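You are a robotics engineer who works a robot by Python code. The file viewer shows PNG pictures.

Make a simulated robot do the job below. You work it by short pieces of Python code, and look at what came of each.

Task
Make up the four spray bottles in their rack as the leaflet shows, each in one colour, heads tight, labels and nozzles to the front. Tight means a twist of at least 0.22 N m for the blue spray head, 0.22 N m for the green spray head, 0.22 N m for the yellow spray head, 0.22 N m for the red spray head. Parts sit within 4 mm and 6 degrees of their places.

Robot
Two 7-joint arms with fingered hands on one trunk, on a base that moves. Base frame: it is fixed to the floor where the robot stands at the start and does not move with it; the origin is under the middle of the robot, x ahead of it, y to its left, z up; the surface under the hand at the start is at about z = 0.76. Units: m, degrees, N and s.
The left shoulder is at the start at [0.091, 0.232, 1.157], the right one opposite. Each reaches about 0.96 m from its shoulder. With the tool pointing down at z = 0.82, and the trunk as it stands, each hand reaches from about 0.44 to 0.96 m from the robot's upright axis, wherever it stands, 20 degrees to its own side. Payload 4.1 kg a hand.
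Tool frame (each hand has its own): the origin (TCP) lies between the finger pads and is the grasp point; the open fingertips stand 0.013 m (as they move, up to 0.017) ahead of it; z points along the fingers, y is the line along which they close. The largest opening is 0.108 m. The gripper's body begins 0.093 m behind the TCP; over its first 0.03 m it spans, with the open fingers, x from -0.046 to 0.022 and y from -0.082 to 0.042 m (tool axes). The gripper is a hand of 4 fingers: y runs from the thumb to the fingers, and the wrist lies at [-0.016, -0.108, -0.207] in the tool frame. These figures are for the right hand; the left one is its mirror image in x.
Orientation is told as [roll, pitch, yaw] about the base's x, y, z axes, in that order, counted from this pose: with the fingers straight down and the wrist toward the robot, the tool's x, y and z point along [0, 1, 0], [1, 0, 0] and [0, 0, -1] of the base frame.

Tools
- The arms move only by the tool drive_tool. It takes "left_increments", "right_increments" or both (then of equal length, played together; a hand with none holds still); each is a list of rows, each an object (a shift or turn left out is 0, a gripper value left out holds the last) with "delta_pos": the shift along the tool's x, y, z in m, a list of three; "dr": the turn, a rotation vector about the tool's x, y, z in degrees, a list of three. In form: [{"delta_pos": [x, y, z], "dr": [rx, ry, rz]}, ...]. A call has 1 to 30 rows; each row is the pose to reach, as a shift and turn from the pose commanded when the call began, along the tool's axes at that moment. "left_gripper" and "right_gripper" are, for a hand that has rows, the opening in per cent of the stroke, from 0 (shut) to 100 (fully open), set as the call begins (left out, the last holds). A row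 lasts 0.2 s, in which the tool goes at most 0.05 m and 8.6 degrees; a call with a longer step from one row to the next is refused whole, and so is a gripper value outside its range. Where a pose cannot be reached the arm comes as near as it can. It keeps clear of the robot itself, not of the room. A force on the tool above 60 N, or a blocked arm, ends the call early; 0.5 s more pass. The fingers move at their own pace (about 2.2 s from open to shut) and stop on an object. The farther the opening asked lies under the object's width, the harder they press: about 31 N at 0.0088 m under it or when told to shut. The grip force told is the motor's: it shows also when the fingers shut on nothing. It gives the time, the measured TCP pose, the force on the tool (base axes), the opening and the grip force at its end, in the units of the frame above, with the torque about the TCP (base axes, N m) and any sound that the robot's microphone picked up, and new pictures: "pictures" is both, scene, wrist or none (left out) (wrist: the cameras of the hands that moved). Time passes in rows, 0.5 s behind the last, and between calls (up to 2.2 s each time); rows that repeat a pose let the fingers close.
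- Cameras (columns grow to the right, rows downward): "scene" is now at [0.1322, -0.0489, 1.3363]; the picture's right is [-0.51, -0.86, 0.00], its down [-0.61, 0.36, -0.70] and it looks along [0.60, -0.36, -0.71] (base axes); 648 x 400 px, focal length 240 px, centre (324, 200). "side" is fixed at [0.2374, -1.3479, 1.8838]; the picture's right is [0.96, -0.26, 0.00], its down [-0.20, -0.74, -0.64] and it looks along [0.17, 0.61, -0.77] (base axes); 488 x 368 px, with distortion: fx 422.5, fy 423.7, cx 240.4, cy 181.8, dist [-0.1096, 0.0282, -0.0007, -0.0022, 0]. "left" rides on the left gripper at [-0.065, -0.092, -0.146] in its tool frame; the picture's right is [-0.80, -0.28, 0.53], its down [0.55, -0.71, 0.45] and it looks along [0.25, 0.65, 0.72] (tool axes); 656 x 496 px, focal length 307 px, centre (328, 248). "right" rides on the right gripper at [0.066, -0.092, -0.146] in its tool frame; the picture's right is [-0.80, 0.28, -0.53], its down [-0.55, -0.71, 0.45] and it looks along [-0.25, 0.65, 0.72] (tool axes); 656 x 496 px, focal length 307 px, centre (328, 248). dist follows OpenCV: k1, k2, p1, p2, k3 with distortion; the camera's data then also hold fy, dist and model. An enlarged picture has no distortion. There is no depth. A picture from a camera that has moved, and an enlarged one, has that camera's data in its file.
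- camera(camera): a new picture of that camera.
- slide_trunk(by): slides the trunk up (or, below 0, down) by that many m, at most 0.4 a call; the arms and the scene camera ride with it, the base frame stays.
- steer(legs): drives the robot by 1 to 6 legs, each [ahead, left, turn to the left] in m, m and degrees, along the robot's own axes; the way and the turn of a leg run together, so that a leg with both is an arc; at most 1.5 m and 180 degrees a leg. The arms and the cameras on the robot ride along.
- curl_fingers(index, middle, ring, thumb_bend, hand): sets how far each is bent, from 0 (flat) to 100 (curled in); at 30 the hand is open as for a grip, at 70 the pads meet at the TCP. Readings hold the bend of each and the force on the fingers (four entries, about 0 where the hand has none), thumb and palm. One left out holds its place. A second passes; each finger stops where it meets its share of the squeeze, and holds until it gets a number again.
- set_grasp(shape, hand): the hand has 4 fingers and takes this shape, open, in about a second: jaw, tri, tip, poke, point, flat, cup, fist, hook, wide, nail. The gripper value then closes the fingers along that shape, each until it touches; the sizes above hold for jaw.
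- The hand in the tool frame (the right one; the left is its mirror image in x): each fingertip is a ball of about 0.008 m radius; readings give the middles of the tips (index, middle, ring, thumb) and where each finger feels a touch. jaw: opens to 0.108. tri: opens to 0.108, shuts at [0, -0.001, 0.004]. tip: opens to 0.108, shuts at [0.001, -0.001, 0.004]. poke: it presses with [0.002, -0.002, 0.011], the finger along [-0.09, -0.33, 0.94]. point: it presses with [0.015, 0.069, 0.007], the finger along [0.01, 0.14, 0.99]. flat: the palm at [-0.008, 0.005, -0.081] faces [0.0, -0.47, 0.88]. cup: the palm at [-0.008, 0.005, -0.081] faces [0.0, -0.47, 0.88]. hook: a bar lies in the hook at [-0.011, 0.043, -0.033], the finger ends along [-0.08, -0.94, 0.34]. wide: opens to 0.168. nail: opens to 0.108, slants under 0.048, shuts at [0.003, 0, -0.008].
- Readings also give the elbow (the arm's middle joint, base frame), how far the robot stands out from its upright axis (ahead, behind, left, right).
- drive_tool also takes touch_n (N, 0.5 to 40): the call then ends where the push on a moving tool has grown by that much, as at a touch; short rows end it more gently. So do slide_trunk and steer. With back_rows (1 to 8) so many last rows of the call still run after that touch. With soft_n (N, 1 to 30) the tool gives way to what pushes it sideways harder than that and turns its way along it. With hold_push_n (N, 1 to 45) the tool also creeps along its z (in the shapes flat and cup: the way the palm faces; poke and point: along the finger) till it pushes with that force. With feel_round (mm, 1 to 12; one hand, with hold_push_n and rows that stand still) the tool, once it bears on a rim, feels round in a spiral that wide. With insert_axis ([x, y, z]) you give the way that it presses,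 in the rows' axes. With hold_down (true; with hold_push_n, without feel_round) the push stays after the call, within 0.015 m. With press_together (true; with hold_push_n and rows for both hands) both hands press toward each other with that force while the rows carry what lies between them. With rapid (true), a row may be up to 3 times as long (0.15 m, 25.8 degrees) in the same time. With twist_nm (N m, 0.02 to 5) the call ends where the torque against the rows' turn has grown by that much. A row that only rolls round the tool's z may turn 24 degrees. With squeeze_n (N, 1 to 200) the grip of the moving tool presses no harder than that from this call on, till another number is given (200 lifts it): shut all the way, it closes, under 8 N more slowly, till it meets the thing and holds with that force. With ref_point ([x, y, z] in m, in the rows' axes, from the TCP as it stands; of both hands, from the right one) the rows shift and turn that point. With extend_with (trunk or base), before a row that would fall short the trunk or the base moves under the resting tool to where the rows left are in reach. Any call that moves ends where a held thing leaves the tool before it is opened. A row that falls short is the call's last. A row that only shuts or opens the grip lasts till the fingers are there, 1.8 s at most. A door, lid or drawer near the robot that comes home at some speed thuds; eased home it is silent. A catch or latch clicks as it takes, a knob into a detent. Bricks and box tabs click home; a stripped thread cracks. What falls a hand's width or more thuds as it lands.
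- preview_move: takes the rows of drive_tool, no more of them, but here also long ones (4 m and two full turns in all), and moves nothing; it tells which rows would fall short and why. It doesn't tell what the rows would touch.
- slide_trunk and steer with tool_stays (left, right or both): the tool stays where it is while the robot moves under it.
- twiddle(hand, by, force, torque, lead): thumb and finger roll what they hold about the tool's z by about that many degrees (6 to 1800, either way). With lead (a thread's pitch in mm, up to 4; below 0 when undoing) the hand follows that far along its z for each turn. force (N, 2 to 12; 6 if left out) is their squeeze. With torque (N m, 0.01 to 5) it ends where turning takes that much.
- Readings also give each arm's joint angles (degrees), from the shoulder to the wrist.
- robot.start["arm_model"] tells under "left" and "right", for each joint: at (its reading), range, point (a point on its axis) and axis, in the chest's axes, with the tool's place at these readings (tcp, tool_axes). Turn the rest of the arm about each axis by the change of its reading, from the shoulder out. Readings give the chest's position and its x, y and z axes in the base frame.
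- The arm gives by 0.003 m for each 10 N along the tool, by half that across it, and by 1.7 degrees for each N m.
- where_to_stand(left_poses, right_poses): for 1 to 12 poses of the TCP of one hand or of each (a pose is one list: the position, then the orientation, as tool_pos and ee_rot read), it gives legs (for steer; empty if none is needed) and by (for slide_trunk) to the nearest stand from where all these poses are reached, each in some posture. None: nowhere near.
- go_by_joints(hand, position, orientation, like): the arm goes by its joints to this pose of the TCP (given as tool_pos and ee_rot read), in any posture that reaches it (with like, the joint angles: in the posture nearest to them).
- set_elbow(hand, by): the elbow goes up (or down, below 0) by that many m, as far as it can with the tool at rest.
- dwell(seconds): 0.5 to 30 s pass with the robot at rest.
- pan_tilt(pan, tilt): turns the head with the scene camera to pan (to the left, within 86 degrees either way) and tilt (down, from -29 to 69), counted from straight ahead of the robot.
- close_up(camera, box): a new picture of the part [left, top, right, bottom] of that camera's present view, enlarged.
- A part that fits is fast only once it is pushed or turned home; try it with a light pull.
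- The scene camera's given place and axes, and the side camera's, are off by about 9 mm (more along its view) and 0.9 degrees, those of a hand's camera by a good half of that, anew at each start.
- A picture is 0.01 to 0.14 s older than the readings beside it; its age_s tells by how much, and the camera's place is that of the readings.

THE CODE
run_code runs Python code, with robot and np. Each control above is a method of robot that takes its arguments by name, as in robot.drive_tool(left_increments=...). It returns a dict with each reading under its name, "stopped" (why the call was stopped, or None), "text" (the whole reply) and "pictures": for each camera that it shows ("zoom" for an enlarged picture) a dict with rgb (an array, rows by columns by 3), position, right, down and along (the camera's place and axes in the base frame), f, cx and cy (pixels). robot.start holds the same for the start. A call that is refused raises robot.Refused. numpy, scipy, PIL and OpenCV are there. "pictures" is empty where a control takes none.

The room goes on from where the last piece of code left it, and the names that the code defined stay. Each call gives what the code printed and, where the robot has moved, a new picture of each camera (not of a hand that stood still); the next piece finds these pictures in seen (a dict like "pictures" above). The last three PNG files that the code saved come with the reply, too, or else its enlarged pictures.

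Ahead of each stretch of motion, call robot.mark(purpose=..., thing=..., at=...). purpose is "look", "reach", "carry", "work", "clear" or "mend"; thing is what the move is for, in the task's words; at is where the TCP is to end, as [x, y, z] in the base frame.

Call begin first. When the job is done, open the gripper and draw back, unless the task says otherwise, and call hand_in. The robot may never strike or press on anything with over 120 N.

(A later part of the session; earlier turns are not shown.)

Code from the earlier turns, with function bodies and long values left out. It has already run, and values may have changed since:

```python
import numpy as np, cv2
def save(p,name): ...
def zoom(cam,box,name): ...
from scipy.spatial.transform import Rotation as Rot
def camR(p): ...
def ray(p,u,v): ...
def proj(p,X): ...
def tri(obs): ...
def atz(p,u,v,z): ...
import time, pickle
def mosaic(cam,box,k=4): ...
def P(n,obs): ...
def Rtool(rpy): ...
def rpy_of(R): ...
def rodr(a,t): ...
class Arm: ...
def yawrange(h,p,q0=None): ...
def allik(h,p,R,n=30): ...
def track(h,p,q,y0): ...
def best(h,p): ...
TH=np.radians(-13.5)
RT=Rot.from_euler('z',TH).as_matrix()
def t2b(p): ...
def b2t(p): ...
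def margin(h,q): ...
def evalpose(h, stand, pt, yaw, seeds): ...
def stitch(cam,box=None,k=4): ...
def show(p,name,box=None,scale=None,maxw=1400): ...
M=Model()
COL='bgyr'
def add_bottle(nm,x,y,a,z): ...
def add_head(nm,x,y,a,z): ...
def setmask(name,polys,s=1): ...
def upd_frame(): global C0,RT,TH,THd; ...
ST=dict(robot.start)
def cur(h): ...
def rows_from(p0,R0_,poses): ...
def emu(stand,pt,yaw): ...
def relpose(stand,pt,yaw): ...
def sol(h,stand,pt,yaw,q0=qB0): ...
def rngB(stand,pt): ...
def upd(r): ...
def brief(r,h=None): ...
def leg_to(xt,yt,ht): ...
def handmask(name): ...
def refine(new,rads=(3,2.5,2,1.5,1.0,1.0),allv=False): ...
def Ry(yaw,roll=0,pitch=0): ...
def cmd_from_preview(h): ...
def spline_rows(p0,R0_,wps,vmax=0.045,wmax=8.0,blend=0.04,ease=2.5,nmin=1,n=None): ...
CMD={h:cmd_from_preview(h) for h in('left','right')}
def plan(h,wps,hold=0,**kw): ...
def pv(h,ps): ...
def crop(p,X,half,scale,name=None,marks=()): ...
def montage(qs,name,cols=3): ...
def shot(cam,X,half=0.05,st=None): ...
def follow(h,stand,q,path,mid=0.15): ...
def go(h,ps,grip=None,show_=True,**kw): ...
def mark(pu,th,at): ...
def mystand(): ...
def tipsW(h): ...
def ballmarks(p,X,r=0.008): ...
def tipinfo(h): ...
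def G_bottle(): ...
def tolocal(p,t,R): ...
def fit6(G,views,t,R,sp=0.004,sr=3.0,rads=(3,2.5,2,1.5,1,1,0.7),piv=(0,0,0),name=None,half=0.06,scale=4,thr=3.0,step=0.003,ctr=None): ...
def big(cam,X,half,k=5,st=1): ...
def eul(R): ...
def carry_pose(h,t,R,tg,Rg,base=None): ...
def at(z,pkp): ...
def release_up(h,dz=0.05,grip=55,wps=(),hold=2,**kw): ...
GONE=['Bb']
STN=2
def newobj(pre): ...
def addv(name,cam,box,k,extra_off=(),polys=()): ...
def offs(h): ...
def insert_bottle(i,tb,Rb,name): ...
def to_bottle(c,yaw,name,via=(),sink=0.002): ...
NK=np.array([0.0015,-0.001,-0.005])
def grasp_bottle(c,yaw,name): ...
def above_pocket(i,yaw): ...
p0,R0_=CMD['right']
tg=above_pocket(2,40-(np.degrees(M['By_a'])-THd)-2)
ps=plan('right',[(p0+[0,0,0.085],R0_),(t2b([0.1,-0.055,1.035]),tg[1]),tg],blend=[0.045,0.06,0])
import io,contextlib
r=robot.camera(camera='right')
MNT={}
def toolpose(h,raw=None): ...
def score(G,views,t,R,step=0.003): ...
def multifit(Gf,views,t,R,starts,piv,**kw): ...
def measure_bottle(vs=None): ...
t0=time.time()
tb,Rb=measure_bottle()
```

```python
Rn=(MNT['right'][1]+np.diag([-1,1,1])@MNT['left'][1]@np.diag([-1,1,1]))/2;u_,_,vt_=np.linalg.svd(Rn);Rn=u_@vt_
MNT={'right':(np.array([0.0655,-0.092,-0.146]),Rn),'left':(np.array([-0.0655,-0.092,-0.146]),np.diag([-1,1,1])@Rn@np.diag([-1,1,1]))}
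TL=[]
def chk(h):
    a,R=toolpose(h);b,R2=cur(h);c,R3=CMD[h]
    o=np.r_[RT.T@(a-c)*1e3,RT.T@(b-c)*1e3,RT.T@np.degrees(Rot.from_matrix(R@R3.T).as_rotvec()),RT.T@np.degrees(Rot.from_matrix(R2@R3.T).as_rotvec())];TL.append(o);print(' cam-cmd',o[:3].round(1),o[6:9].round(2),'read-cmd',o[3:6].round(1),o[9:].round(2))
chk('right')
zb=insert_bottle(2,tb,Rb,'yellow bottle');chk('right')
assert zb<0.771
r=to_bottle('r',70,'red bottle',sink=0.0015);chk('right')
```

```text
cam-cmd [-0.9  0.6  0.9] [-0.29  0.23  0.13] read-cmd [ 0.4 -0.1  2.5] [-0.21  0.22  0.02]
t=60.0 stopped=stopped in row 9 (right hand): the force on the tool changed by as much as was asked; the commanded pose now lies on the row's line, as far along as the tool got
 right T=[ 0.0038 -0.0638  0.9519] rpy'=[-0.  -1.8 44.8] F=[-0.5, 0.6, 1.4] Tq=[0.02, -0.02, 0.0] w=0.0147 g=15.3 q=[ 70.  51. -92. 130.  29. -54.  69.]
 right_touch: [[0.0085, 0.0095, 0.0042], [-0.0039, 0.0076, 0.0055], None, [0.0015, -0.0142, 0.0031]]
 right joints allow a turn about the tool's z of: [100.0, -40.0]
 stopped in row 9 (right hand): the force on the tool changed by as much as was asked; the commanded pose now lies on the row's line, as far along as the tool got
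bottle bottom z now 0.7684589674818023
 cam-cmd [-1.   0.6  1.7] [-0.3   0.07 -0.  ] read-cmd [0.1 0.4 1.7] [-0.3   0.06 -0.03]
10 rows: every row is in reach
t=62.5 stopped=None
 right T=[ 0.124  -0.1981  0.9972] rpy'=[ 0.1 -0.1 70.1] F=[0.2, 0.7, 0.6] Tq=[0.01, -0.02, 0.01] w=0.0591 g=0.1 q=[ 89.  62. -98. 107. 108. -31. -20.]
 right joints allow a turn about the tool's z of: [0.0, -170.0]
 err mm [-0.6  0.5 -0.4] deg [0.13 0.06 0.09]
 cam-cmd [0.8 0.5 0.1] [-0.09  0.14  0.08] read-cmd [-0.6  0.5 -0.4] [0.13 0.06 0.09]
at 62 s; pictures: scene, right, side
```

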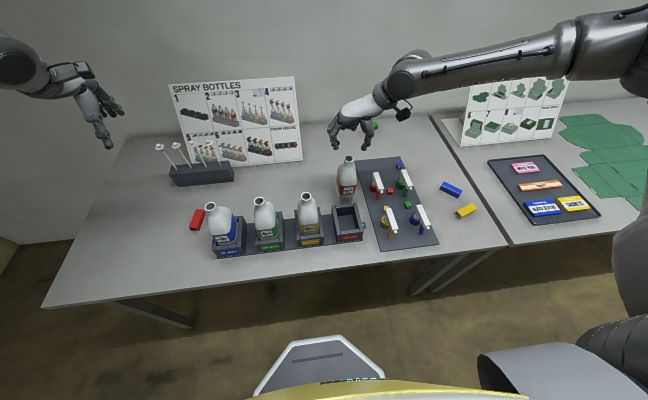

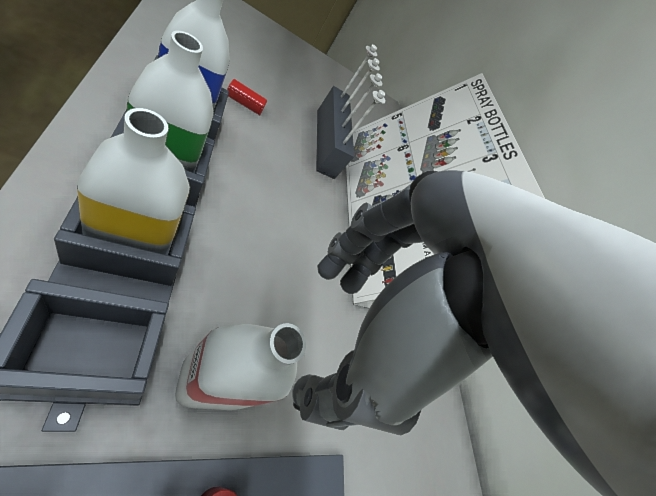

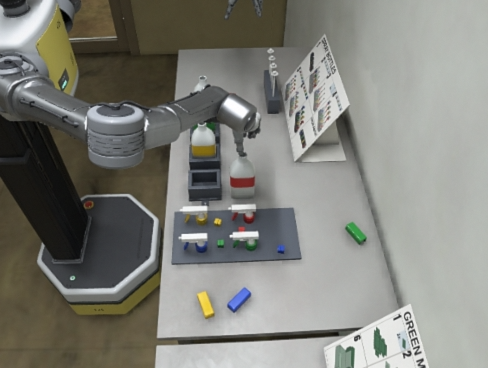

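```python
add_bottle('Py',*M.X('pk2')[:2],TH,M.p('R_zf'));newobj('Py')
addv('right6','right',[0,0,360,496],3)
addv('scene4','scene',[150,150,490,270],6)
refine(['scene4','right6']);upd_frame()
M.rep('zT','R_','right_','right6','Pb','Pg','Py');print(b2t(M.X('Pb')),b2t(M.X('Pg')),b2t(M.X('Py')),b2t(M.X('Br')))
def offs(h):return toolpose(h)[0]-CMD[h][0]
grasp_bottle('r',70,'red bottle');chk('right')
p0,R0_=CMD['right'];tg=above_pocket(3,70-(np.degrees(M['Br_a'])-THd)-1)
ps=plan('right',[(p0+[0,0,0.085],R0_),tg],blend=[0.018,0])
if pv('right',ps):
    mark('carry','red bottle',tg[0]);r=go('right',ps);tipinfo('right');chk('right');tb,Rb=measure_bottle()
```

```text
scene0 n=968 med=0.22px; side0 n=854 med=0.20px; left0 n=127 med=0.38px; right0 n=424 med=0.28px; scene1 n=954 med=0.17px; left1 n=350 med=0.11px; right1 n=383 med=0.14px; left2 n=77 med=0.25px; right2 n=72 med=0.42px; right3 n=191 med=0.30px; scene2 n=916 med=0.18px; right4 n=265 med=0.24px; left3 n=92 med=0.36px; scene3 n=732 med=0.19px; right5 n=151 med=0.26px; scene4 n=880 med=0.16px; right6 n=433 med=0.35px; left0(pt) n=18 med=0.90px; scene0(pt) n=90 med=1.66px; right0(pt) n=50 med=1.08px; side0(pt) n=58 med=0.78px
zT=760.01(2.10), R_x=411.51(0.56), R_y=-279.15(0.55), R_a=-12.49(0.05), R_pitch=120.26(0.08), R_hl=52.94(0.06), R_hw=40.68(0.05), R_t=11.08(0.08), R_z=819.27(2.00), R_zf=767.51(2.11), R_bev=1.36(0.18), right_t0=0.84(1.14), right_t1=-5.00(0.97), right_t2=6.84(1.50), right_w0=0.17(0.04), right_w1=-0.42(0.04), right_w2=0.20(0.04), Pb_x=450.42(0.60), Pb_y=-102.60(0.58), Pb_a=-11.40(0.21), Pg_x=424.63(0.56), Pg_y=-220.64(0.57), Pg_a=-11.91(0.26), Py_x=397.92(0.55), Py_y=-337.22(0.56), Py_a=-12.84(0.32), right6_t0=0.23(0.24), right6_t1=0.22(0.25), right6_t2=-0.15(0.22), right6_w0=0.11(0.04), right6_w1=0.02(0.04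), right6_w2=0.02(0.04)
[-0.0002  0.1808  0.9554] [0.0001 0.06   0.9554] [-0.0007 -0.0596  0.9554] [ 0.1244 -0.1985  0.9479]
t=64.0 stopped=None
 right T=[ 0.1248 -0.1981  0.9446] rpy'=[ 0.2  0.  70. ] F=[-0.7, -0.1, -1.0] Tq=[-0.01, 0.02, 0.01] w=0.0591 g=0.0 q=[  85.   59. -101.  105.  104.  -26.  -20.]
 right joints allow a turn about the tool's z of: [0.0, -160.0]
 err mm [-0.5  0.4  1.8] deg [ 0.07  0.19 -0.01]
t=66.5 stopped=None
 right T=[ 0.1252 -0.1985  0.9448] rpy'=[ 0.2  0.  70. ] F=[0.9, 0.0, -0.3] Tq=[-0.01, 0.01, 0.02] w=0.0164 g=17.7 q=[  85.   59. -101.  104.  104.  -26.  -20.]
 left_mean force: [-0.21, -0.05, -0.07]
 right_mean force: [0.23, 0.14, -0.03]
 right_touch: [[0.006, 0.0104, 0.004], [-0.0049, 0.0089, 0.0072], None, [-0.0013, -0.0137, 0.0027]]
 right joints allow a turn about the tool's z of: [0.0, -160.0]
 err mm [-0.1  0.1  2. ] deg [ 0.07  0.19 -0.01]
 tips [[0.0097, 0.0137, 0.0043], [-0.0089, 0.0133, 0.004], [-0.0269, -0.0067, -0.0681], [-0.0011, -0.0202, 0.0033]] ff [11.5, 11.8, 0.1, 0.0, 16.3, 0.0] bend [65.0, 66.0, 100.0, 60.0]
 cam-cmd [ 0.9 -0.4  1.2] [-0.15  0.06  0.03] read-cmd [-0.1  0.1  2. ] [ 0.07  0.19 -0.01]
7 rows: every row is in reach
t=68.6 stopped=None
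 right T=[ 0.0024 -0.1811  1.02  ] rpy'=[ 0.2  0.  70. ] F=[-0.1, -0.6, -1.1] Tq=[-0.01, 0.0, -0.01] w=0.0161 g=17.9 q=[  92.   72. -105.  133.   76.  -26.   13.]
 right_touch: [[0.0057, 0.0099, 0.0042], [-0.0056, 0.0086, 0.0053], None, [-0.0014, -0.0144, 0.0032]]
 right joints allow a turn about the tool's z of: [140.0, 0.0]
 err mm [-1.2 -0.4 -0.9] deg [0.07 0.19 0.22]
 tips [[0.0097, 0.0137, 0.0043], [-0.0089, 0.0133, 0.004], [-0.0278, -0.0047, -0.0712], [-0.0011, -0.0202, 0.0033]] ff [11.3, 10.9, 0.0, 0.0, 16.2, 0.1] bend [65.0, 66.0, 100.0, 60.0]
 cam-cmd [-0.9 -3.3 -0.5] [-0.23  0.1   0.25] read-cmd [-1.2 -0.4 -0.9] [0.07 0.19 0.22]
 scores [201, 196, 196, 196, 196, 195, 128, 121, 120]
 fit n [70, 101, 63] med 0.30 shift mm [-0.  0.  0.] rot [-0.  -0.  -0.1] sd [0.1 0.1 0.1] [0.1 0.1 0.3]
bottom [-0.0043 -0.1843  0.8383] [-0.39  2.21 -0.1 ] mouth in tool [ 0.0001  0.0009 -0.0056]
at 69 s; pictures: scene, right, side, a.png
```

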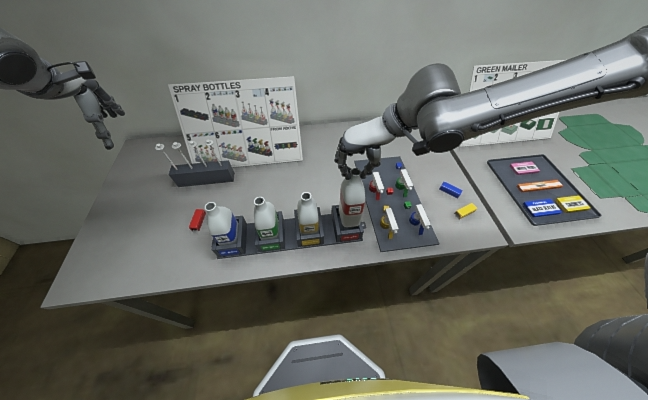

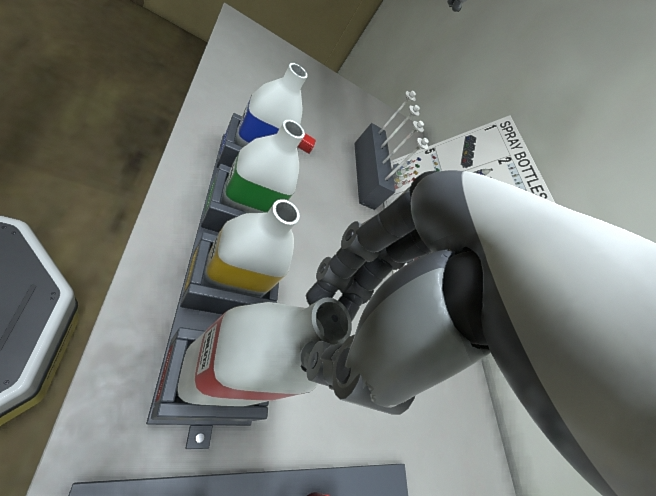

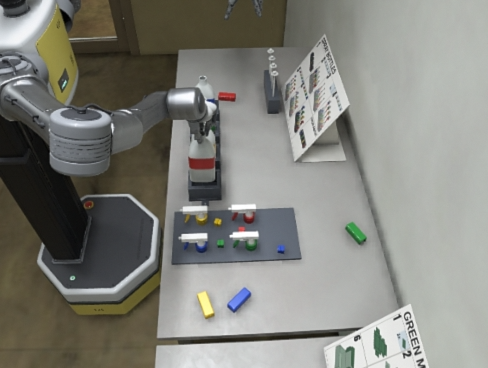

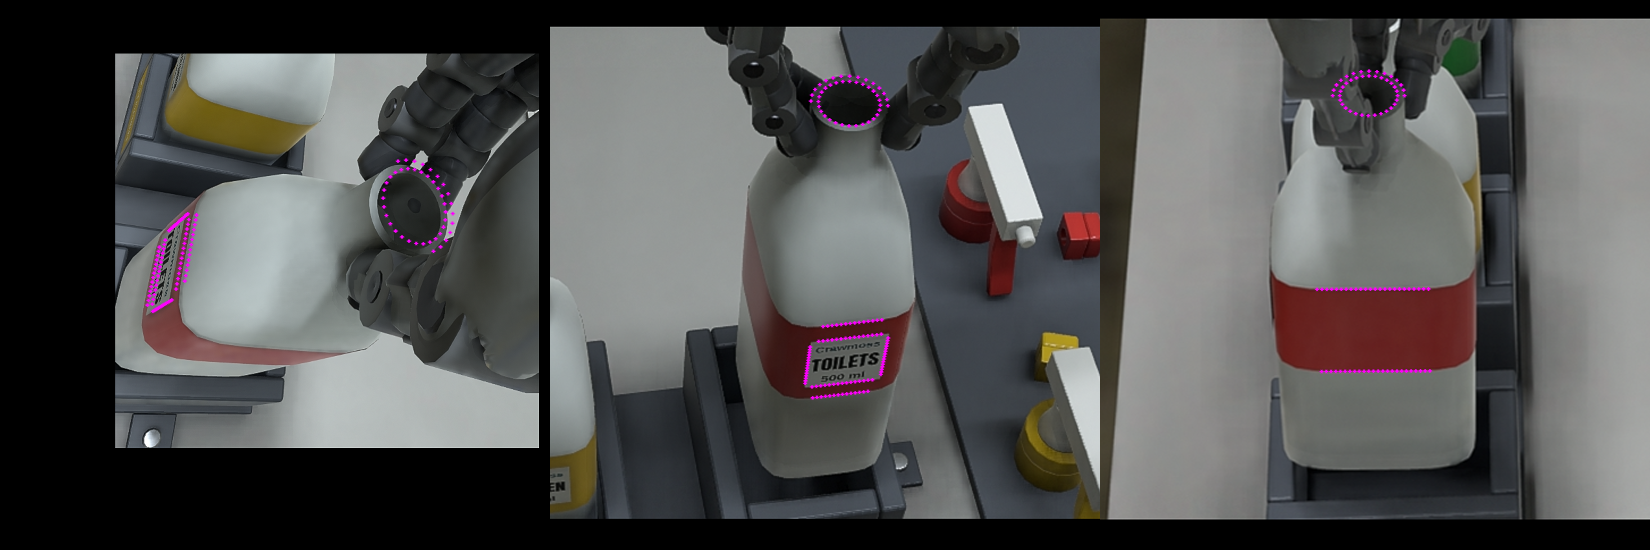

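```python
chk('right');chk('right')
for k in range(2):
    p_=robot.camera(camera='right')['pictures']['right'];print(p_['position'],p_['age_s'],seen['right']['position'])
    p_=robot.camera(camera='scene')['pictures']['scene'];print(p_['position'],p_['along'],p_['age_s'])
tb,Rb=measure_bottle()
```

```text
cam-cmd [-0.9 -3.3 -0.5] [-0.23  0.1   0.25] read-cmd [-1.2 -0.4 -0.9] [0.07 0.19 0.22]
 cam-cmd [-0.9 -3.3 -0.5] [-0.23  0.1   0.25] read-cmd [-1.2 -0.4 -0.9] [0.07 0.19 0.22]
[ 0.2701 -0.5013  1.1668] 0.115 [ 0.2701 -0.5013  1.1668]
[ 0.0283 -0.2452  1.4549] [ 0.5468 -0.2096 -0.8106] 0.113
[ 0.2701 -0.5013  1.1668] 0.115 [ 0.2701 -0.5013  1.1668]
[ 0.0283 -0.2452  1.4549] [ 0.5468 -0.2096 -0.8106] 0.113
 scores [196, 195, 195, 195, 195, 195, 126, 118, 118]
 fit n [71, 101, 64] med 0.27 shift mm [-0.1  0.   0.1] rot [-0.  0. -0.] sd [0.1 0.1 0.1] [0.1 0.1 0.3]
bottom [-0.0043 -0.1843  0.8383] [-0.39  2.22 -0.09] mouth in tool [ 0.0001  0.001  -0.0056]
at 69 s; pictures: a.png
```

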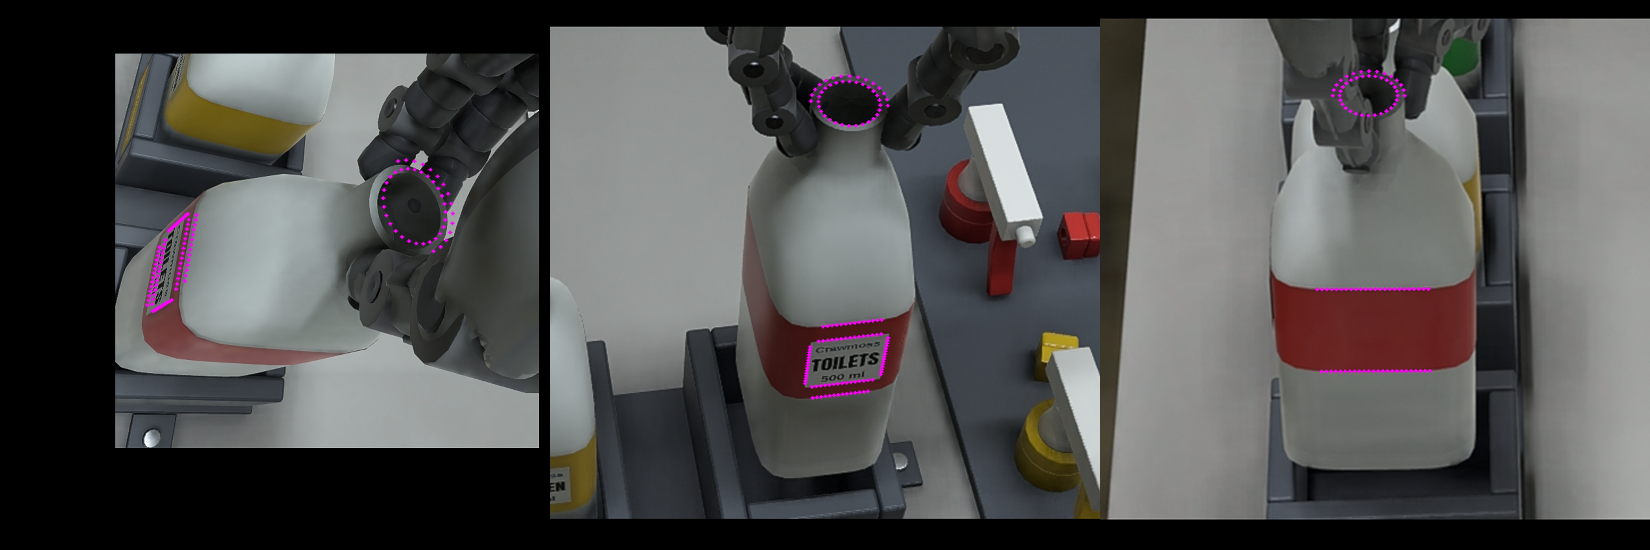

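```python
def setpri(name):
    cam=M.views[name]['p']['cam']
    if cam=='side':return
    for i in range(3):M.sig[M.names['%s_t%d'%(name,i)]]=0.0009;M.sig[M.names['%s_w%d'%(name,i)]]=np.radians(0.11)
for k in M.views:setpri(k)
_addv=addv
def addv(name,*a,**k):_addv(name,*a,**k);setpri(name)
addv('right7','right',[130,50,420,496],3,polys=[[(175,395),(180,345),(225,300),(310,295),(350,215),(400,300),(330,400),(215,412),(185,410)]])
refine(['right7'],rads=(3,3,2.5,2,1.5,1,1),allv=True);upd_frame()
M.rep('zT','R_','right_','left_','scene_','side_','st1','st2')
for k in M.views:
    if k!='side0':print(k,np.array([M['%s_t%d'%(k,i)] for i in range(3)])*1e3,np.degrees([M['%s_w%d'%(k,i)] for i in range(3)]).round(2))
vs=[M.cam('right7'),big('scene',tb+[0,0,0.09],0.1,6,STN),big('side',tb+[0,0,0.09],0.1,6,STN)]
tb,Rb=measure_bottle(vs)
```

```text
scene0 n=960 med=0.21px; side0 n=854 med=0.20px; left0 n=127 med=0.22px; right0 n=414 med=0.29px; scene1 n=955 med=0.18px; left1 n=349 med=0.09px; right1 n=383 med=0.15px; left2 n=77 med=0.20px; right2 n=72 med=0.52px; right3 n=183 med=0.28px; scene2 n=917 med=0.17px; right4 n=274 med=0.25px; left3 n=92 med=0.23px; scene3 n=734 med=0.18px; right5 n=148 med=0.19px; scene4 n=886 med=0.16px; right6 n=434 med=0.35px; right7 n=421 med=0.18px; left0(pt) n=18 med=0.75px; scene0(pt) n=90 med=1.69px; right0(pt) n=50 med=1.09px; side0(pt) n=58 med=0.74px
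zT=758.53(2.45), R_x=411.13(1.00), R_y=-279.63(1.02), R_a=-12.49(0.08), R_pitch=120.32(0.15), R_hl=52.90(0.08), R_hw=40.64(0.07), R_t=10.93(0.08), R_z=817.89(2.36), R_zf=766.00(2.46), R_bev=1.12(0.19), scene_t0=1.10(1.16), scene_t1=-9.15(1.66), scene_t2=7.30(2.05), scene_w0=-0.48(0.05), scene_w1=-0.03(0.07), scene_w2=-0.60(0.08), side_t0=5.38(1.83), side_t1=3.09(1.80), side_t2=-0.28(2.40), side_w0=0.20(0.03), side_w1=0.40(0.06), side_w2=-0.15(0.07), left_t0=-1.51(1.57), left_t1=2.98(1.44), left_t2=-6.09(1.87), left_w0=-0.07(0.09), left_w1=0.14(0.08), left_w2=0.34(0.08), right_t0=0.61(1.47), right_t1=-4.19(1.32), right_t2=7.40(1.81), right_w0=0.17(0.06), right_w1=-0.43(0.06), right_w2=0.19(0.07), st1_0=0.18(0.56), st1_1=0.03(0.56), st1_2=-0.00(0.06), st2_0=0.04(0.61), st2_1=0.25(0.61), st2_2=-0.03(0.05)
scene0 [-0.182   0.3818 -0.0167] [ 0.   -0.02  0.01]
left0 [-0.3059 -0.5665 -0.7385] [-0.05  0.03  0.  ]
right0 [-0.277   0.5725  0.2845] [-0.02  0.06 -0.07]
scene1 [ 0.2152 -0.2798  0.2607] [-0.01 -0.    0.01]
left1 [-0.021   0.4777 -0.8669] [ 0.01 -0.04 -0.01]
right1 [ 0.3305 -0.0978  0.6457] [-0.07  0.06 -0.01]
left2 [-0.3685  0.3797  0.6307] [ 0.02 -0.02  0.08]
right2 [ 0.1397  0.0867 -0.0201] [-0.01 -0.    0.03]
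right3 [-0.2043  0.0492  0.2222] [ 0.03 -0.13  0.05]
scene2 [ 0.1945 -0.187  -0.0485] [-0.01 -0.   -0.01]
right4 [-1.0549 -0.3159  0.0048] [-0.11  0.03 -0.  ]
left3 [ 0.619  -0.14    0.6665] [ 0.02  0.05 -0.04]
right5 [ 0.3132 -0.1466 -0.5463] [-0.02 -0.06 -0.  ]
scene3 [-0.3133  0.0342 -0.2025] [ 0.01  0.02 -0.02]
right6 [-0.1533  0.6429 -0.2935] [0.13 0.   0.03]
scene4 [ 0.1037 -0.1005  0.048 ] [-0.    0.01 -0.  ]
right7 [ 0.937  -1.0032  0.0772] [ 0.07  0.02 -0.  ]
 scores [239, 239, 239, 239, 239, 239, 239, 236, 137]
 fit n [101, 101, 65] med 0.29 shift mm [ 0.  0. -0.] rot [0. 0. 0.] sd [0.1 0.1 0.1] [0.1 0.1 0.3]
bottom [-0.0046 -0.1842  0.8368] [-0.38  2.3  -0.28] mouth in tool [ 0.0002  0.0004 -0.0044]
at 69 s; pictures: a.png
```

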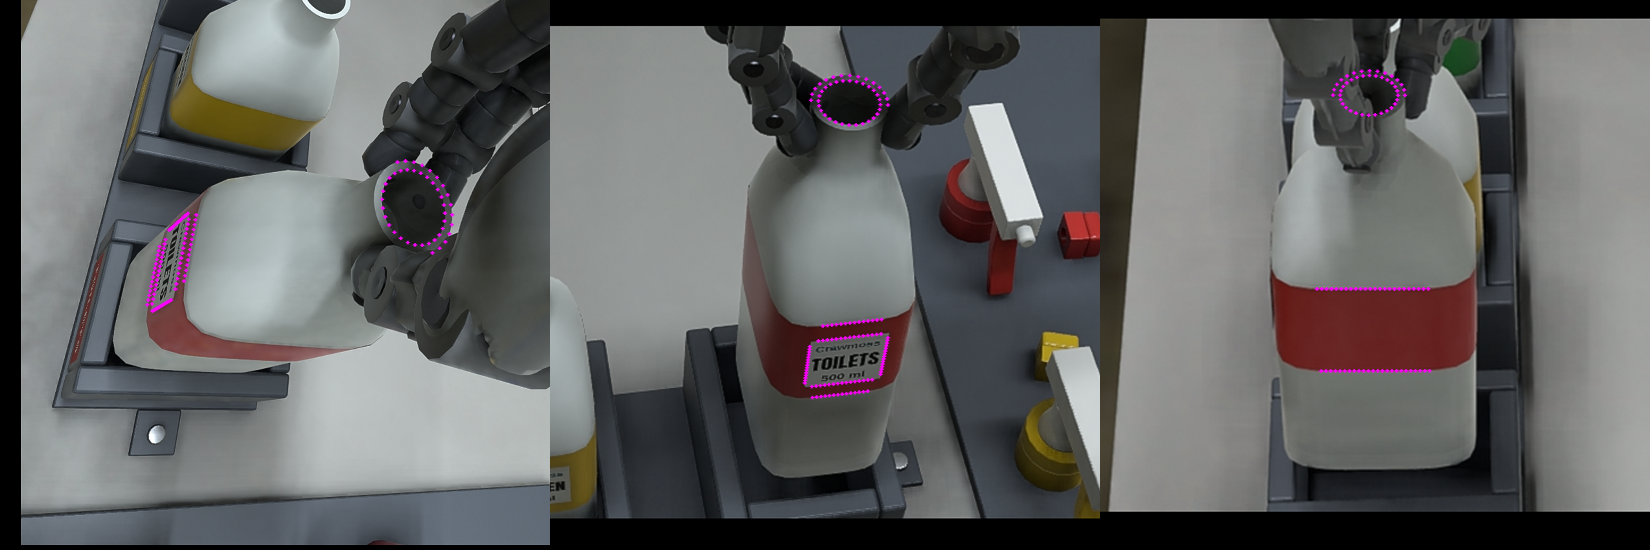

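```python
zb=insert_bottle(3,tb,Rb,'red bottle');chk('right')
def setpri(name):
    cam=M.views[name]['p']['cam']
    if cam=='side':return
    for i in range(3):M.sig[M.names['%s_t%d'%(name,i)]]=0.0003 if cam=='scene' else 0.0007;M.sig[M.names['%s_w%d'%(name,i)]]=np.radians(0.03 if cam=='scene' else 0.08)
for k in M.views:setpri(k)
for nm in('st1','st2'):
    for i,s in enumerate((0.0003,0.0003,np.radians(0.03))):M.sig[M.names['%s_%d'%(nm,i)]]=s
M.extra.append((M.p('zT'),0.76,0.0015))
M.solve(3);upd_frame();M.rep('zT','R_','right_','left_')
```

```text
t=72.4 stopped=stopped in row 9 (right hand): the force on the tool changed by as much as was asked; the commanded pose now lies on the row's line, as far along as the tool got
 right T=[-0.0002 -0.1791  0.9525] rpy'=[-1.8 -1.  70. ] F=[-1.0, -0.8, -0.1] Tq=[-0.01, 0.03, 0.0] w=0.0151 g=18.1 q=[  79.   69. -104.  130.   54.  -24.   24.]
 right_touch: [[0.0062, 0.0106, 0.0056], [-0.0063, 0.0092, 0.0039], None, [-0.0016, -0.0139, 0.0033]]
 right joints allow a turn about the tool's z of: [130.0, -10.0]
 stopped in row 9 (right hand): the force on the tool changed by as much as was asked; the commanded pose now lies on the row's line, as far along as the tool got
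bottle bottom z now 0.7693430316331806
 cam-cmd [-0.4 -0.6  2.5] [-0.18  0.28 -0.01] read-cmd [-1.1 -1.9  3.1] [-0.06  0.26 -0.06]
scene0 n=960 med=0.21px; side0 n=854 med=0.21px; left0 n=127 med=0.26px; right0 n=414 med=0.29px; scene1 n=955 med=0.18px; left1 n=349 med=0.10px; right1 n=383 med=0.14px; left2 n=77 med=0.24px; right2 n=72 med=0.49px; right3 n=183 med=0.26px; scene2 n=917 med=0.17px; right4 n=274 med=0.26px; left3 n=92 med=0.23px; scene3 n=734 med=0.18px; right5 n=148 med=0.20px; scene4 n=886 med=0.17px; right6 n=434 med=0.36px; right7 n=421 med=0.19px; left0(pt) n=18 med=0.76px; scene0(pt) n=90 med=1.64px; right0(pt) n=50 med=1.08px; side0(pt) n=58 med=0.76px
zT=759.84(1.21), R_x=411.20(0.65), R_y=-279.85(0.66), R_a=-12.49(0.06), R_pitch=120.28(0.12), R_hl=52.88(0.07), R_hw=40.62(0.06), R_t=10.89(0.08), R_z=819.12(1.26), R_zf=767.33(1.22), R_bev=1.08(0.19), left_t0=-1.98(1.05), left_t1=2.43(0.92), left_t2=-7.01(1.09), left_w0=-0.06(0.07), left_w1=0.13(0.07), left_w2=0.33(0.07), right_t0=1.20(0.85), right_t1=-4.69(0.84), right_t2=6.69(1.03), right_w0=0.18(0.05), right_w1=-0.42(0.05), right_w2=0.19(0.05)
at 72 s; pictures: scene, right, side
```

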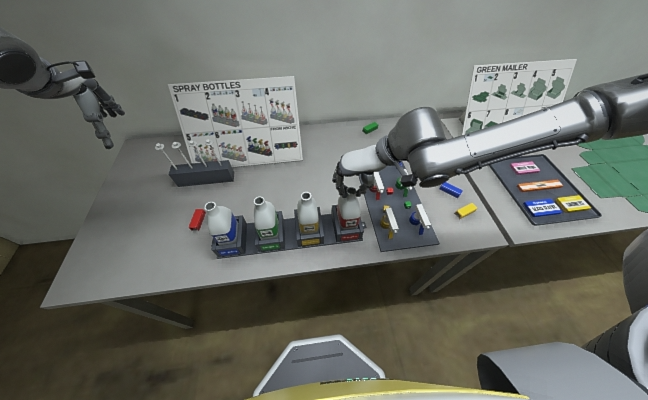

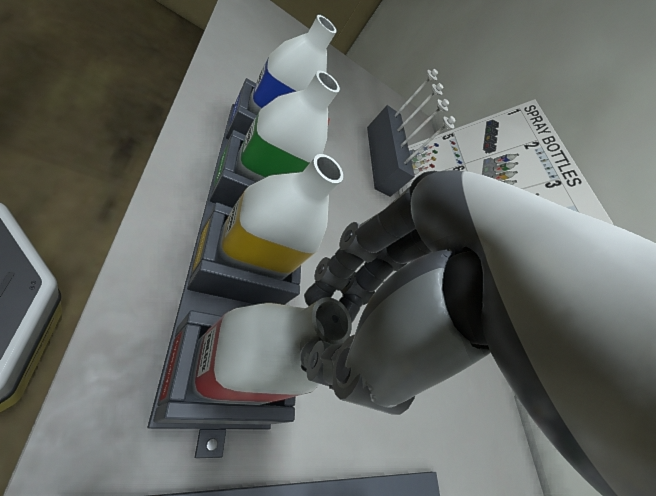

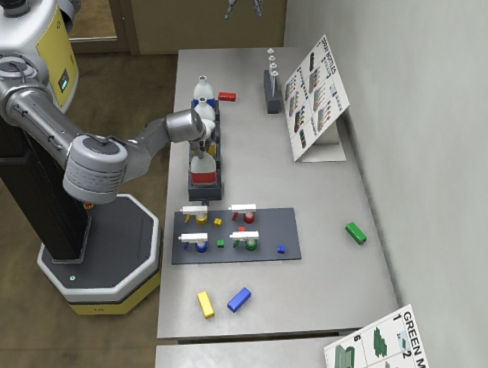

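```python
p0,R0_=CMD['right'];p1=p0-[0,0,0.002];tgt=t2b([-0.01,-0.42,0.93])
ps=[(p1,R0_)]*2+spline_rows(p1,R0_,[(p0+[0,0,0.06],R0_),(t2b([-0.005,-0.33,1.0]),Ry(85)),(tgt,Ry(90))],blend=[0.025,0.05,0])
assert pv('right',ps);mark('clear','red bottle',tgt);r=go('right',ps,grip=50);chk('right')
add_bottle('Pr',*M.X('pk3')[:2],TH,M.p('R_zf'));newobj('Pr')
addv('right8','right',[0,0,400,496],3)
addv('scene5','scene',[140,120,490,270],6,polys=[[(375,140),(648,60),(648,260),(470,235),(385,215)]])
refine(['scene5','right8']);upd_frame()
for c in COL:print(c,b2t(M.X('P'+c)),np.degrees(M['P'+c+'_a'])-THd)
show(M.draw('right8'),'a.png',maxw=1200)
k0=[tri([(M.cam('left2'),*uv)  for uv in[]]+[(M.cam('scene1'),*(np.array(a)*2340/1700)),(M.cam('right5'),*(np.array(b)*1488/1000))]) for a,b in(((78,325),(331,18)),((156,318),(362,91)),((235,311),(396,168)),((310,304),(432,252)))]
for k in k0:print(b2t(k[0]),k[1])
```

```text
12 rows: every row is in reach
t=75.3 stopped=None
 right T=[-0.0115 -0.4203  0.9314] rpy'=[ 0.  -0.1 89.9] F=[-0.6, -0.7, 0.3] Tq=[-0.01, 0.0, -0.05] w=0.0541 g=0.1 q=[ 74.  86. -95. 107. 135. -47. -81.]
 right joints allow a turn about the tool's z of: [30.0, -150.0]
 err mm [-1.5 -0.3  1.4] deg [ 0.1  -0.   -0.11]
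 cam-cmd [-1.8 -1.1  0.6] [-0.18 -0.06  0.12] read-cmd [-1.5 -0.3  1.4] [ 0.1  -0.   -0.11]
scene0 n=960 med=0.21px; side0 n=854 med=0.21px; left0 n=127 med=0.26px; right0 n=414 med=0.29px; scene1 n=955 med=0.17px; left1 n=349 med=0.10px; right1 n=383 med=0.14px; left2 n=77 med=0.25px; right2 n=72 med=0.52px; right3 n=183 med=0.26px; scene2 n=917 med=0.17px; right4 n=274 med=0.26px; left3 n=92 med=0.23px; scene3 n=734 med=0.18px; right5 n=148 med=0.21px; scene4 n=886 med=0.16px; right6 n=434 med=0.38px; right7 n=421 med=0.18px; scene5 n=751 med=0.15px; right8 n=280 med=0.38px; left0(pt) n=18 med=0.77px; scene0(pt) n=90 med=1.62px; right0(pt) n=50 med=1.05px; side0(pt) n=58 med=0.77px
b [-0.0002  0.1807  0.9554] 1.107961344656598
g [0.0001 0.0599 0.9554] 0.5379108050245769
y [-0.0007 -0.0597  0.9554] -0.4105447132087221
r [ 0.0007 -0.1805  0.9554] 1.1344210854603585
[0.266  0.3755 0.9438] [0.0004 0.0004]
[0.2662 0.3261 0.9431] [0.0001 0.0001]
[0.2653 0.2749 0.944 ] [0.0005 0.0005]
[0.2654 0.2262 0.9437] [0.0002 0.0002]
at 75 s; pictures: scene, right, side, a.png
```

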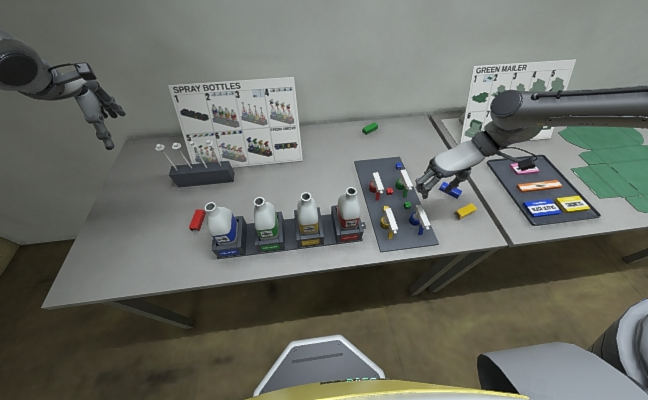

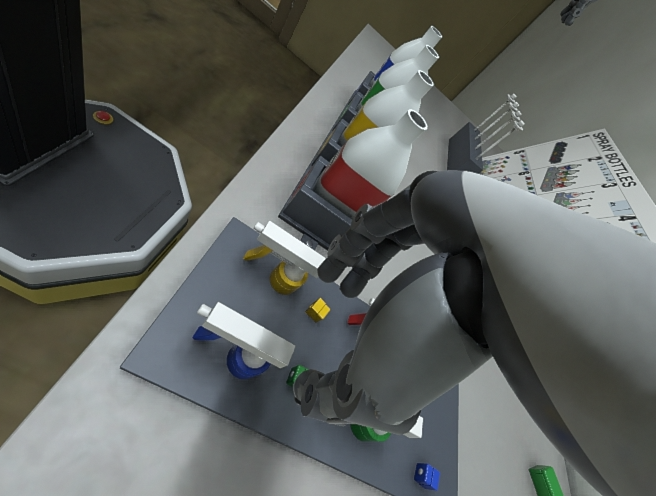

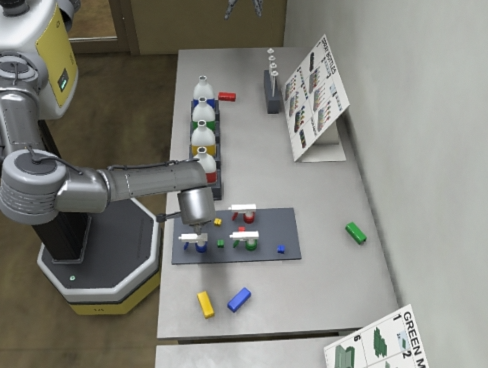

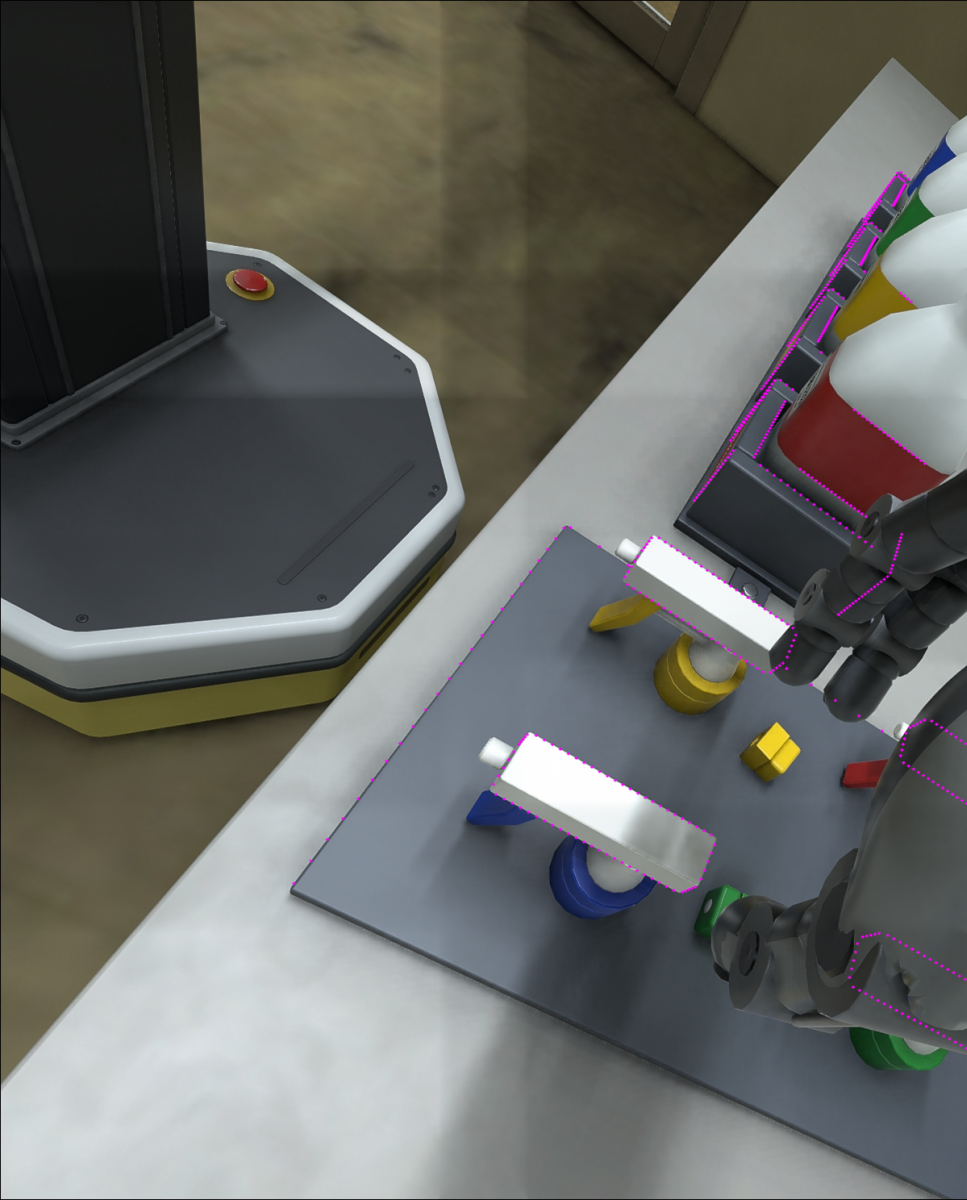

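```python
ur=M.p('U_r',0.013,0.001);ut=M.p('U_t',0.002,0.001);uk=M.p('U_k',0.006,0.001);uz=M.p('U_z',0.9335,0.003)
for i,k in enumerate(k0):
    fr=M.frame(M.p('U%d_x'%i,k[0][0],0.003),M.p('U%d_y'%i,k[0][1],0.003),uz,0)
    M.circ('U%d.t'%i,fr,[0,0,0],ur,'far',w=0.5);M.circ('U%d.b'%i,fr,[0,0,-ut],ur,'near',w=0.5);M.circ('U%d.k'%i,fr,[0,0,0],uk,'near',w=0.5);M.point('U%d'%i,fr,[0,0,0])
refine(['left0','left1','left2','left3','right3','right5','scene1','scene2','scene5'],rads=(1.5,1,1,0.7));M.rep('U')
def G_tube(L=0.10):
    G=Model();fr=G.frame(0,0,0,0)
    G.circ('o.t',fr,[0,0,0],M['U_r'],'far');G.circ('o.b',fr,[0,0,-M['U_t']],M['U_r'],'near');G.circ('o.k',fr,[0,0,0],M['U_k'],'near')
    G.box('s.stem',fr,[-0.0025,-0.0025,-L],[0.0025,0.0025,-0.025],0.0025);return G
TU=[]
for i in range(4):
    vs=[M.cam(k) for k in('left1','left2','right5','scene5')]
    t,R=multifit(G_tube,vs,M.X('U%d'%i),np.eye(3),[(0,0,0,0,b,0) for b in(-2,0)],piv=(0,0,0),sr=(2,2,0.01),sp=0.001,rads=(1.5,1,0.7),name='a.png' if i==3 else None,half=0.06,scale=5,ctr=(0,0,-0.04))
    print(i,b2t(t),eul(R));TU.append((t,R))
```

```text
scene0 n=960 med=0.22px; side0 n=854 med=0.21px; left0 n=199 med=0.36px; right0 n=414 med=0.29px; scene1 n=1100 med=0.20px; left1 n=497 med=0.13px; right1 n=383 med=0.14px; left2 n=201 med=0.64px; right2 n=72 med=0.51px; right3 n=333 med=0.40px; scene2 n=1062 med=0.20px; right4 n=274 med=0.27px; left3 n=230 med=0.50px; scene3 n=734 med=0.18px; right5 n=278 med=0.36px; scene4 n=886 med=0.16px; right6 n=434 med=0.38px; right7 n=421 med=0.18px; scene5 n=893 med=0.17px; right8 n=280 med=0.37px; left0(pt) n=18 med=0.80px; scene0(pt) n=90 med=1.62px; right0(pt) n=50 med=1.05px; side0(pt) n=58 med=0.77px
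U_r=12.81(0.09), U_t=1.43(0.25), U_k=5.69(0.12), U_z=934.27(1.16), U0_x=753.52(0.72), U0_y=30.81(0.72), U1_x=742.81(0.69), U1_y=-17.90(0.69), U2_x=730.30(0.67), U2_y=-67.90(0.67), U3_x=721.13(0.64), U3_y=-115.66(0.64)
 scores [239, 238]
 fit n [82, 85, 84, 86] med 0.60 shift mm [ 0.  0. -0.] rot [-0. -0.  0.] sd [0.1 0.1 0.1] [0.2 0.1 0. ]
0 [0.2673 0.3773 0.9341] [-0.97 -0.65 12.5 ]
 scores [235, 235]
 fit n [83, 82, 84, 82] med 0.63 shift mm [ 0.  0. -0.] rot [-0.  0.  0.] sd [0.1 0.1 0.1] [0.1 0.1 0. ]
1 [0.2673 0.3273 0.9341] [-0.93 -0.78 12.5 ]
 scores [240, 240]
 fit n [85, 72, 85, 87] med 0.66 shift mm [ 0.  0. -0.] rot [-0.  0.  0.] sd [0.1 0.1 0.1] [0.1 0.1 0. ]
2 [0.2674 0.2773 0.9342] [-0.9  -0.81 12.5 ]
 scores [240, 239]
 fit n [83, 79, 84, 86] med 0.69 shift mm [ 0.  0. -0.] rot [-0.  0.  0.] sd [0.1 0.1 0.1] [0.1 0.1 0. ]
3 [0.2674 0.2273 0.9342] [-0.94 -0.87 12.5 ]
at 75 s; pictures: a.png
```

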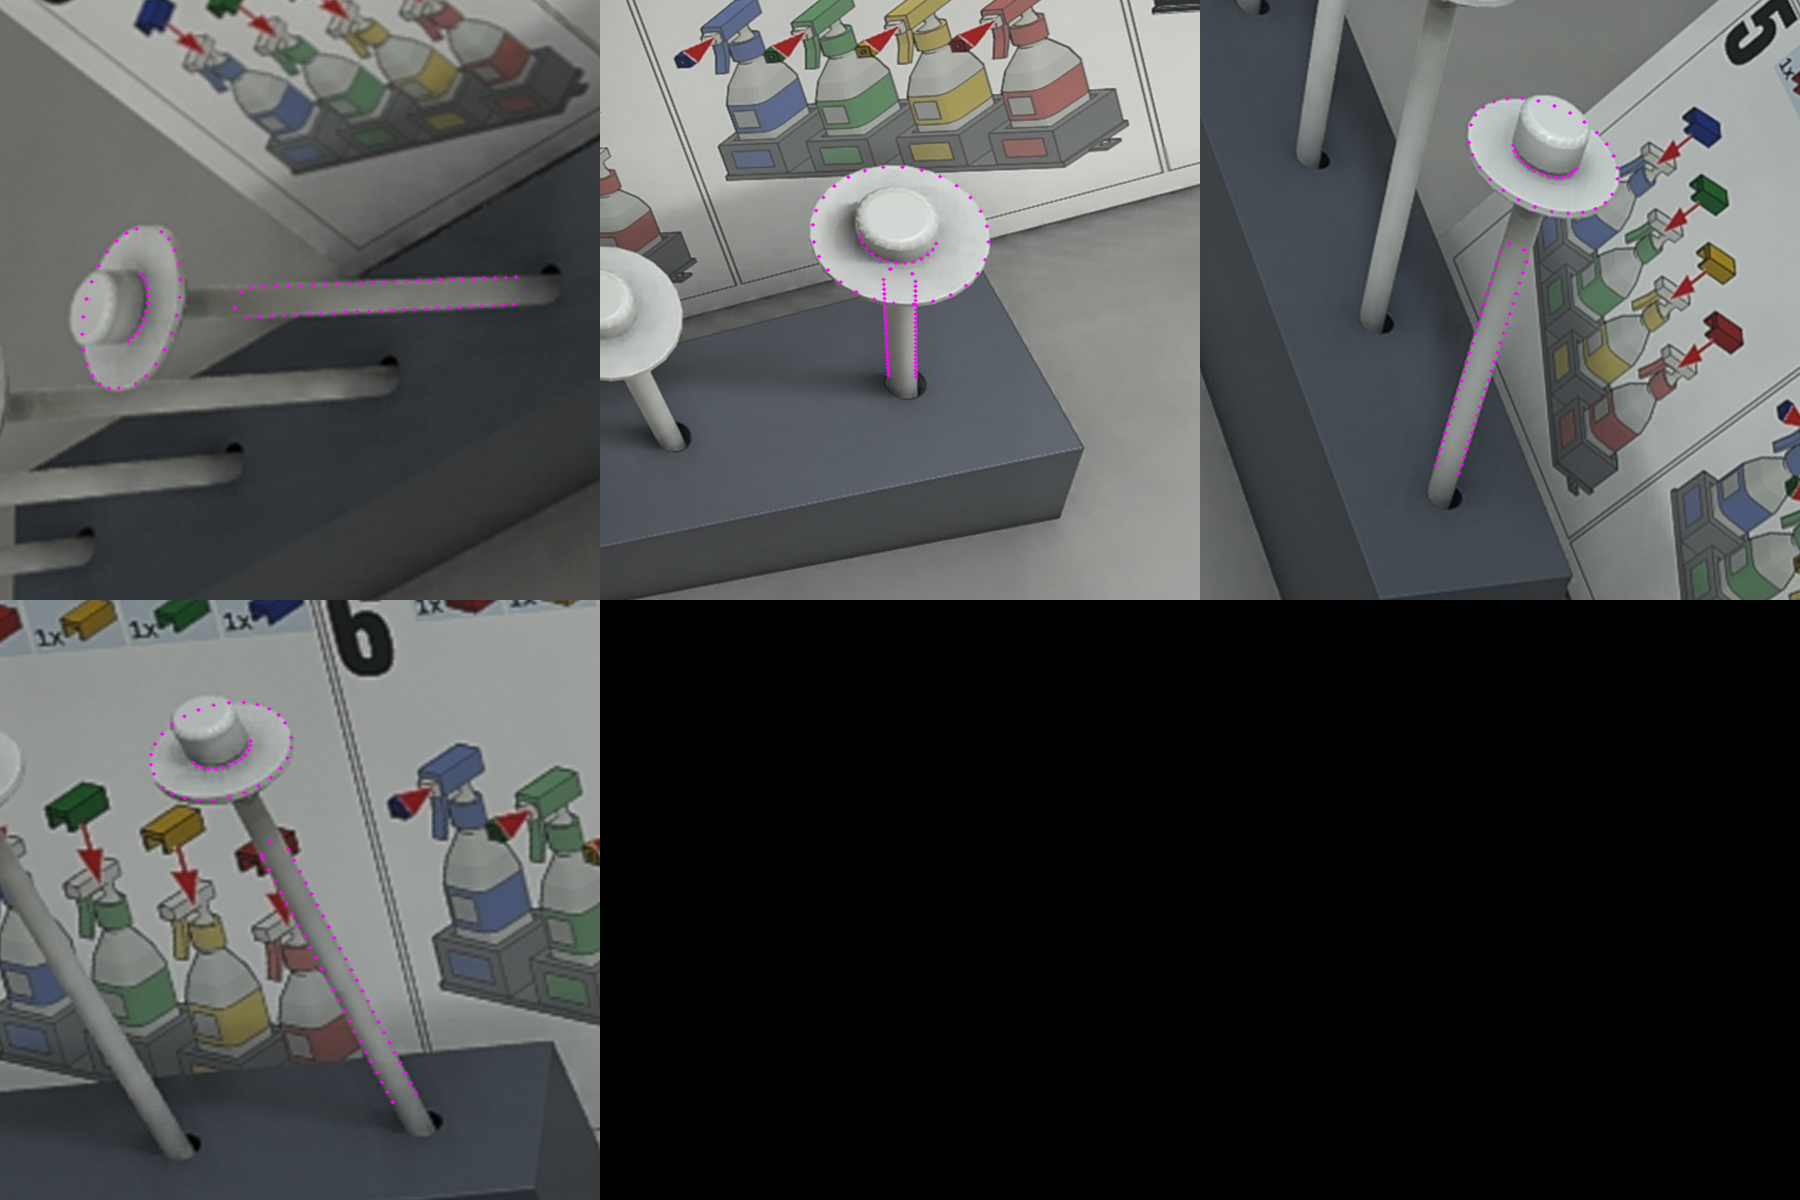

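```python
newobj('U');GONE.append('U')
for k in('left0','left1','left2','left3','right3','right5','scene1','scene2','scene5'):M.measure(k,1.0)
M.solve(3,False);upd_frame()
vsU=[M.cam(k) for k in('left1','left2','right5','scene5')]
TU=[fit6(G_tube(),vsU,*TU[i],sr=(2,2,0.01),sp=0.001,rads=(1,0.7,0.7)) for i in range(4)]
print([b2t(t) for t,R in TU])
YL=15;FK=np.array([-0.001,-0.001,0.003])   # flange top centre in the left tool frame
tgt=TU[3][0]-Ry(YL)@FK
mark('reach','tube',tgt)
r=upd(robot.set_grasp(shape='tri',hand='left'));CMD['left']=cmd_from_preview('left')
ps=plan('left',[(tgt+[0,0,0.05],Ry(YL)),(tgt,Ry(YL))],blend=0.03,vmax=0.04)
assert pv('left',ps);r=go('left',ps,grip=36);tipinfo('left');chk('left')
T_=toolpose('left');T_=T_[0]+np.array(ST['left_fingertips'])@T_[1].T
X=TU[3][0];qs=[]
for cam in('left','scene','side','right'):
    p=shot(cam,X,0.04,STN);qs.append(crop(p,X,0.04,8,marks=ballmarks(p,T_[[0,1,3]],0.007)))
montage(qs,'a.png',2)
```

```text
fit n [83, 85, 85, 86] med 0.54 shift mm [ 0.5  0.7 -0.1] rot [-0.3  0.2  0. ] sd [0.1 0.1 0.1] [0.2 0.1 0. ]
 fit n [85, 80, 84, 83] med 0.57 shift mm [0.4 0.5 0. ] rot [-0.1  0.2  0. ] sd [0.1 0.1 0.1] [0.1 0.1 0. ]
 fit n [85, 73, 86, 87] med 0.65 shift mm [0.3 0.4 0. ] rot [-0.1  0.1  0. ] sd [0.1 0.1 0.1] [0.1 0.1 0. ]
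 fit n [84, 78, 82, 86] med 0.77 shift mm [0.3 0.3 0.2] rot [0.  0.1 0. ] sd [0.1 0.1 0.1] [0.1 0.1 0. ]
[array([0.2678, 0.3779, 0.934 ]), array([0.2678, 0.3278, 0.9341]), array([0.2677, 0.2776, 0.9342]), array([0.2677, 0.2275, 0.9344])]
9 rows: every row is in reach
t=79.2 stopped=None
 left T=[0.2654 0.2277 0.9368] rpy'=[ 0.   0.  14.8] F=[0.2, 0.1, -0.2] Tq=[0.02, 0.0, -0.02] w=0.0389 g=0.0 q=[  74.   52.  -80.   69. -121.   54. -119.]
 left joints allow a turn about the tool's z of: [30.0, -80.0]
 err mm [-3.  -1.  -0.6] deg [ 0.    0.   -0.22]
 tips [[-0.0088, 0.0272, 0.0043], [0.0091, 0.0267, 0.0042], [0.0264, -0.0076, -0.0596], [0.002, -0.0268, 0.0032]] ff [0.1, 0.0, 0.1, 0.0, 0.0, 0.0] bend [56.0, 56.0, 95.0, 56.0]
 cam-cmd [-2.6 -1.5 -1.5] [-0.02  0.11 -0.26] read-cmd [-3.  -1.  -0.6] [ 0.    0.   -0.22]
at 79 s; pictures: scene, left, side, a.png
```

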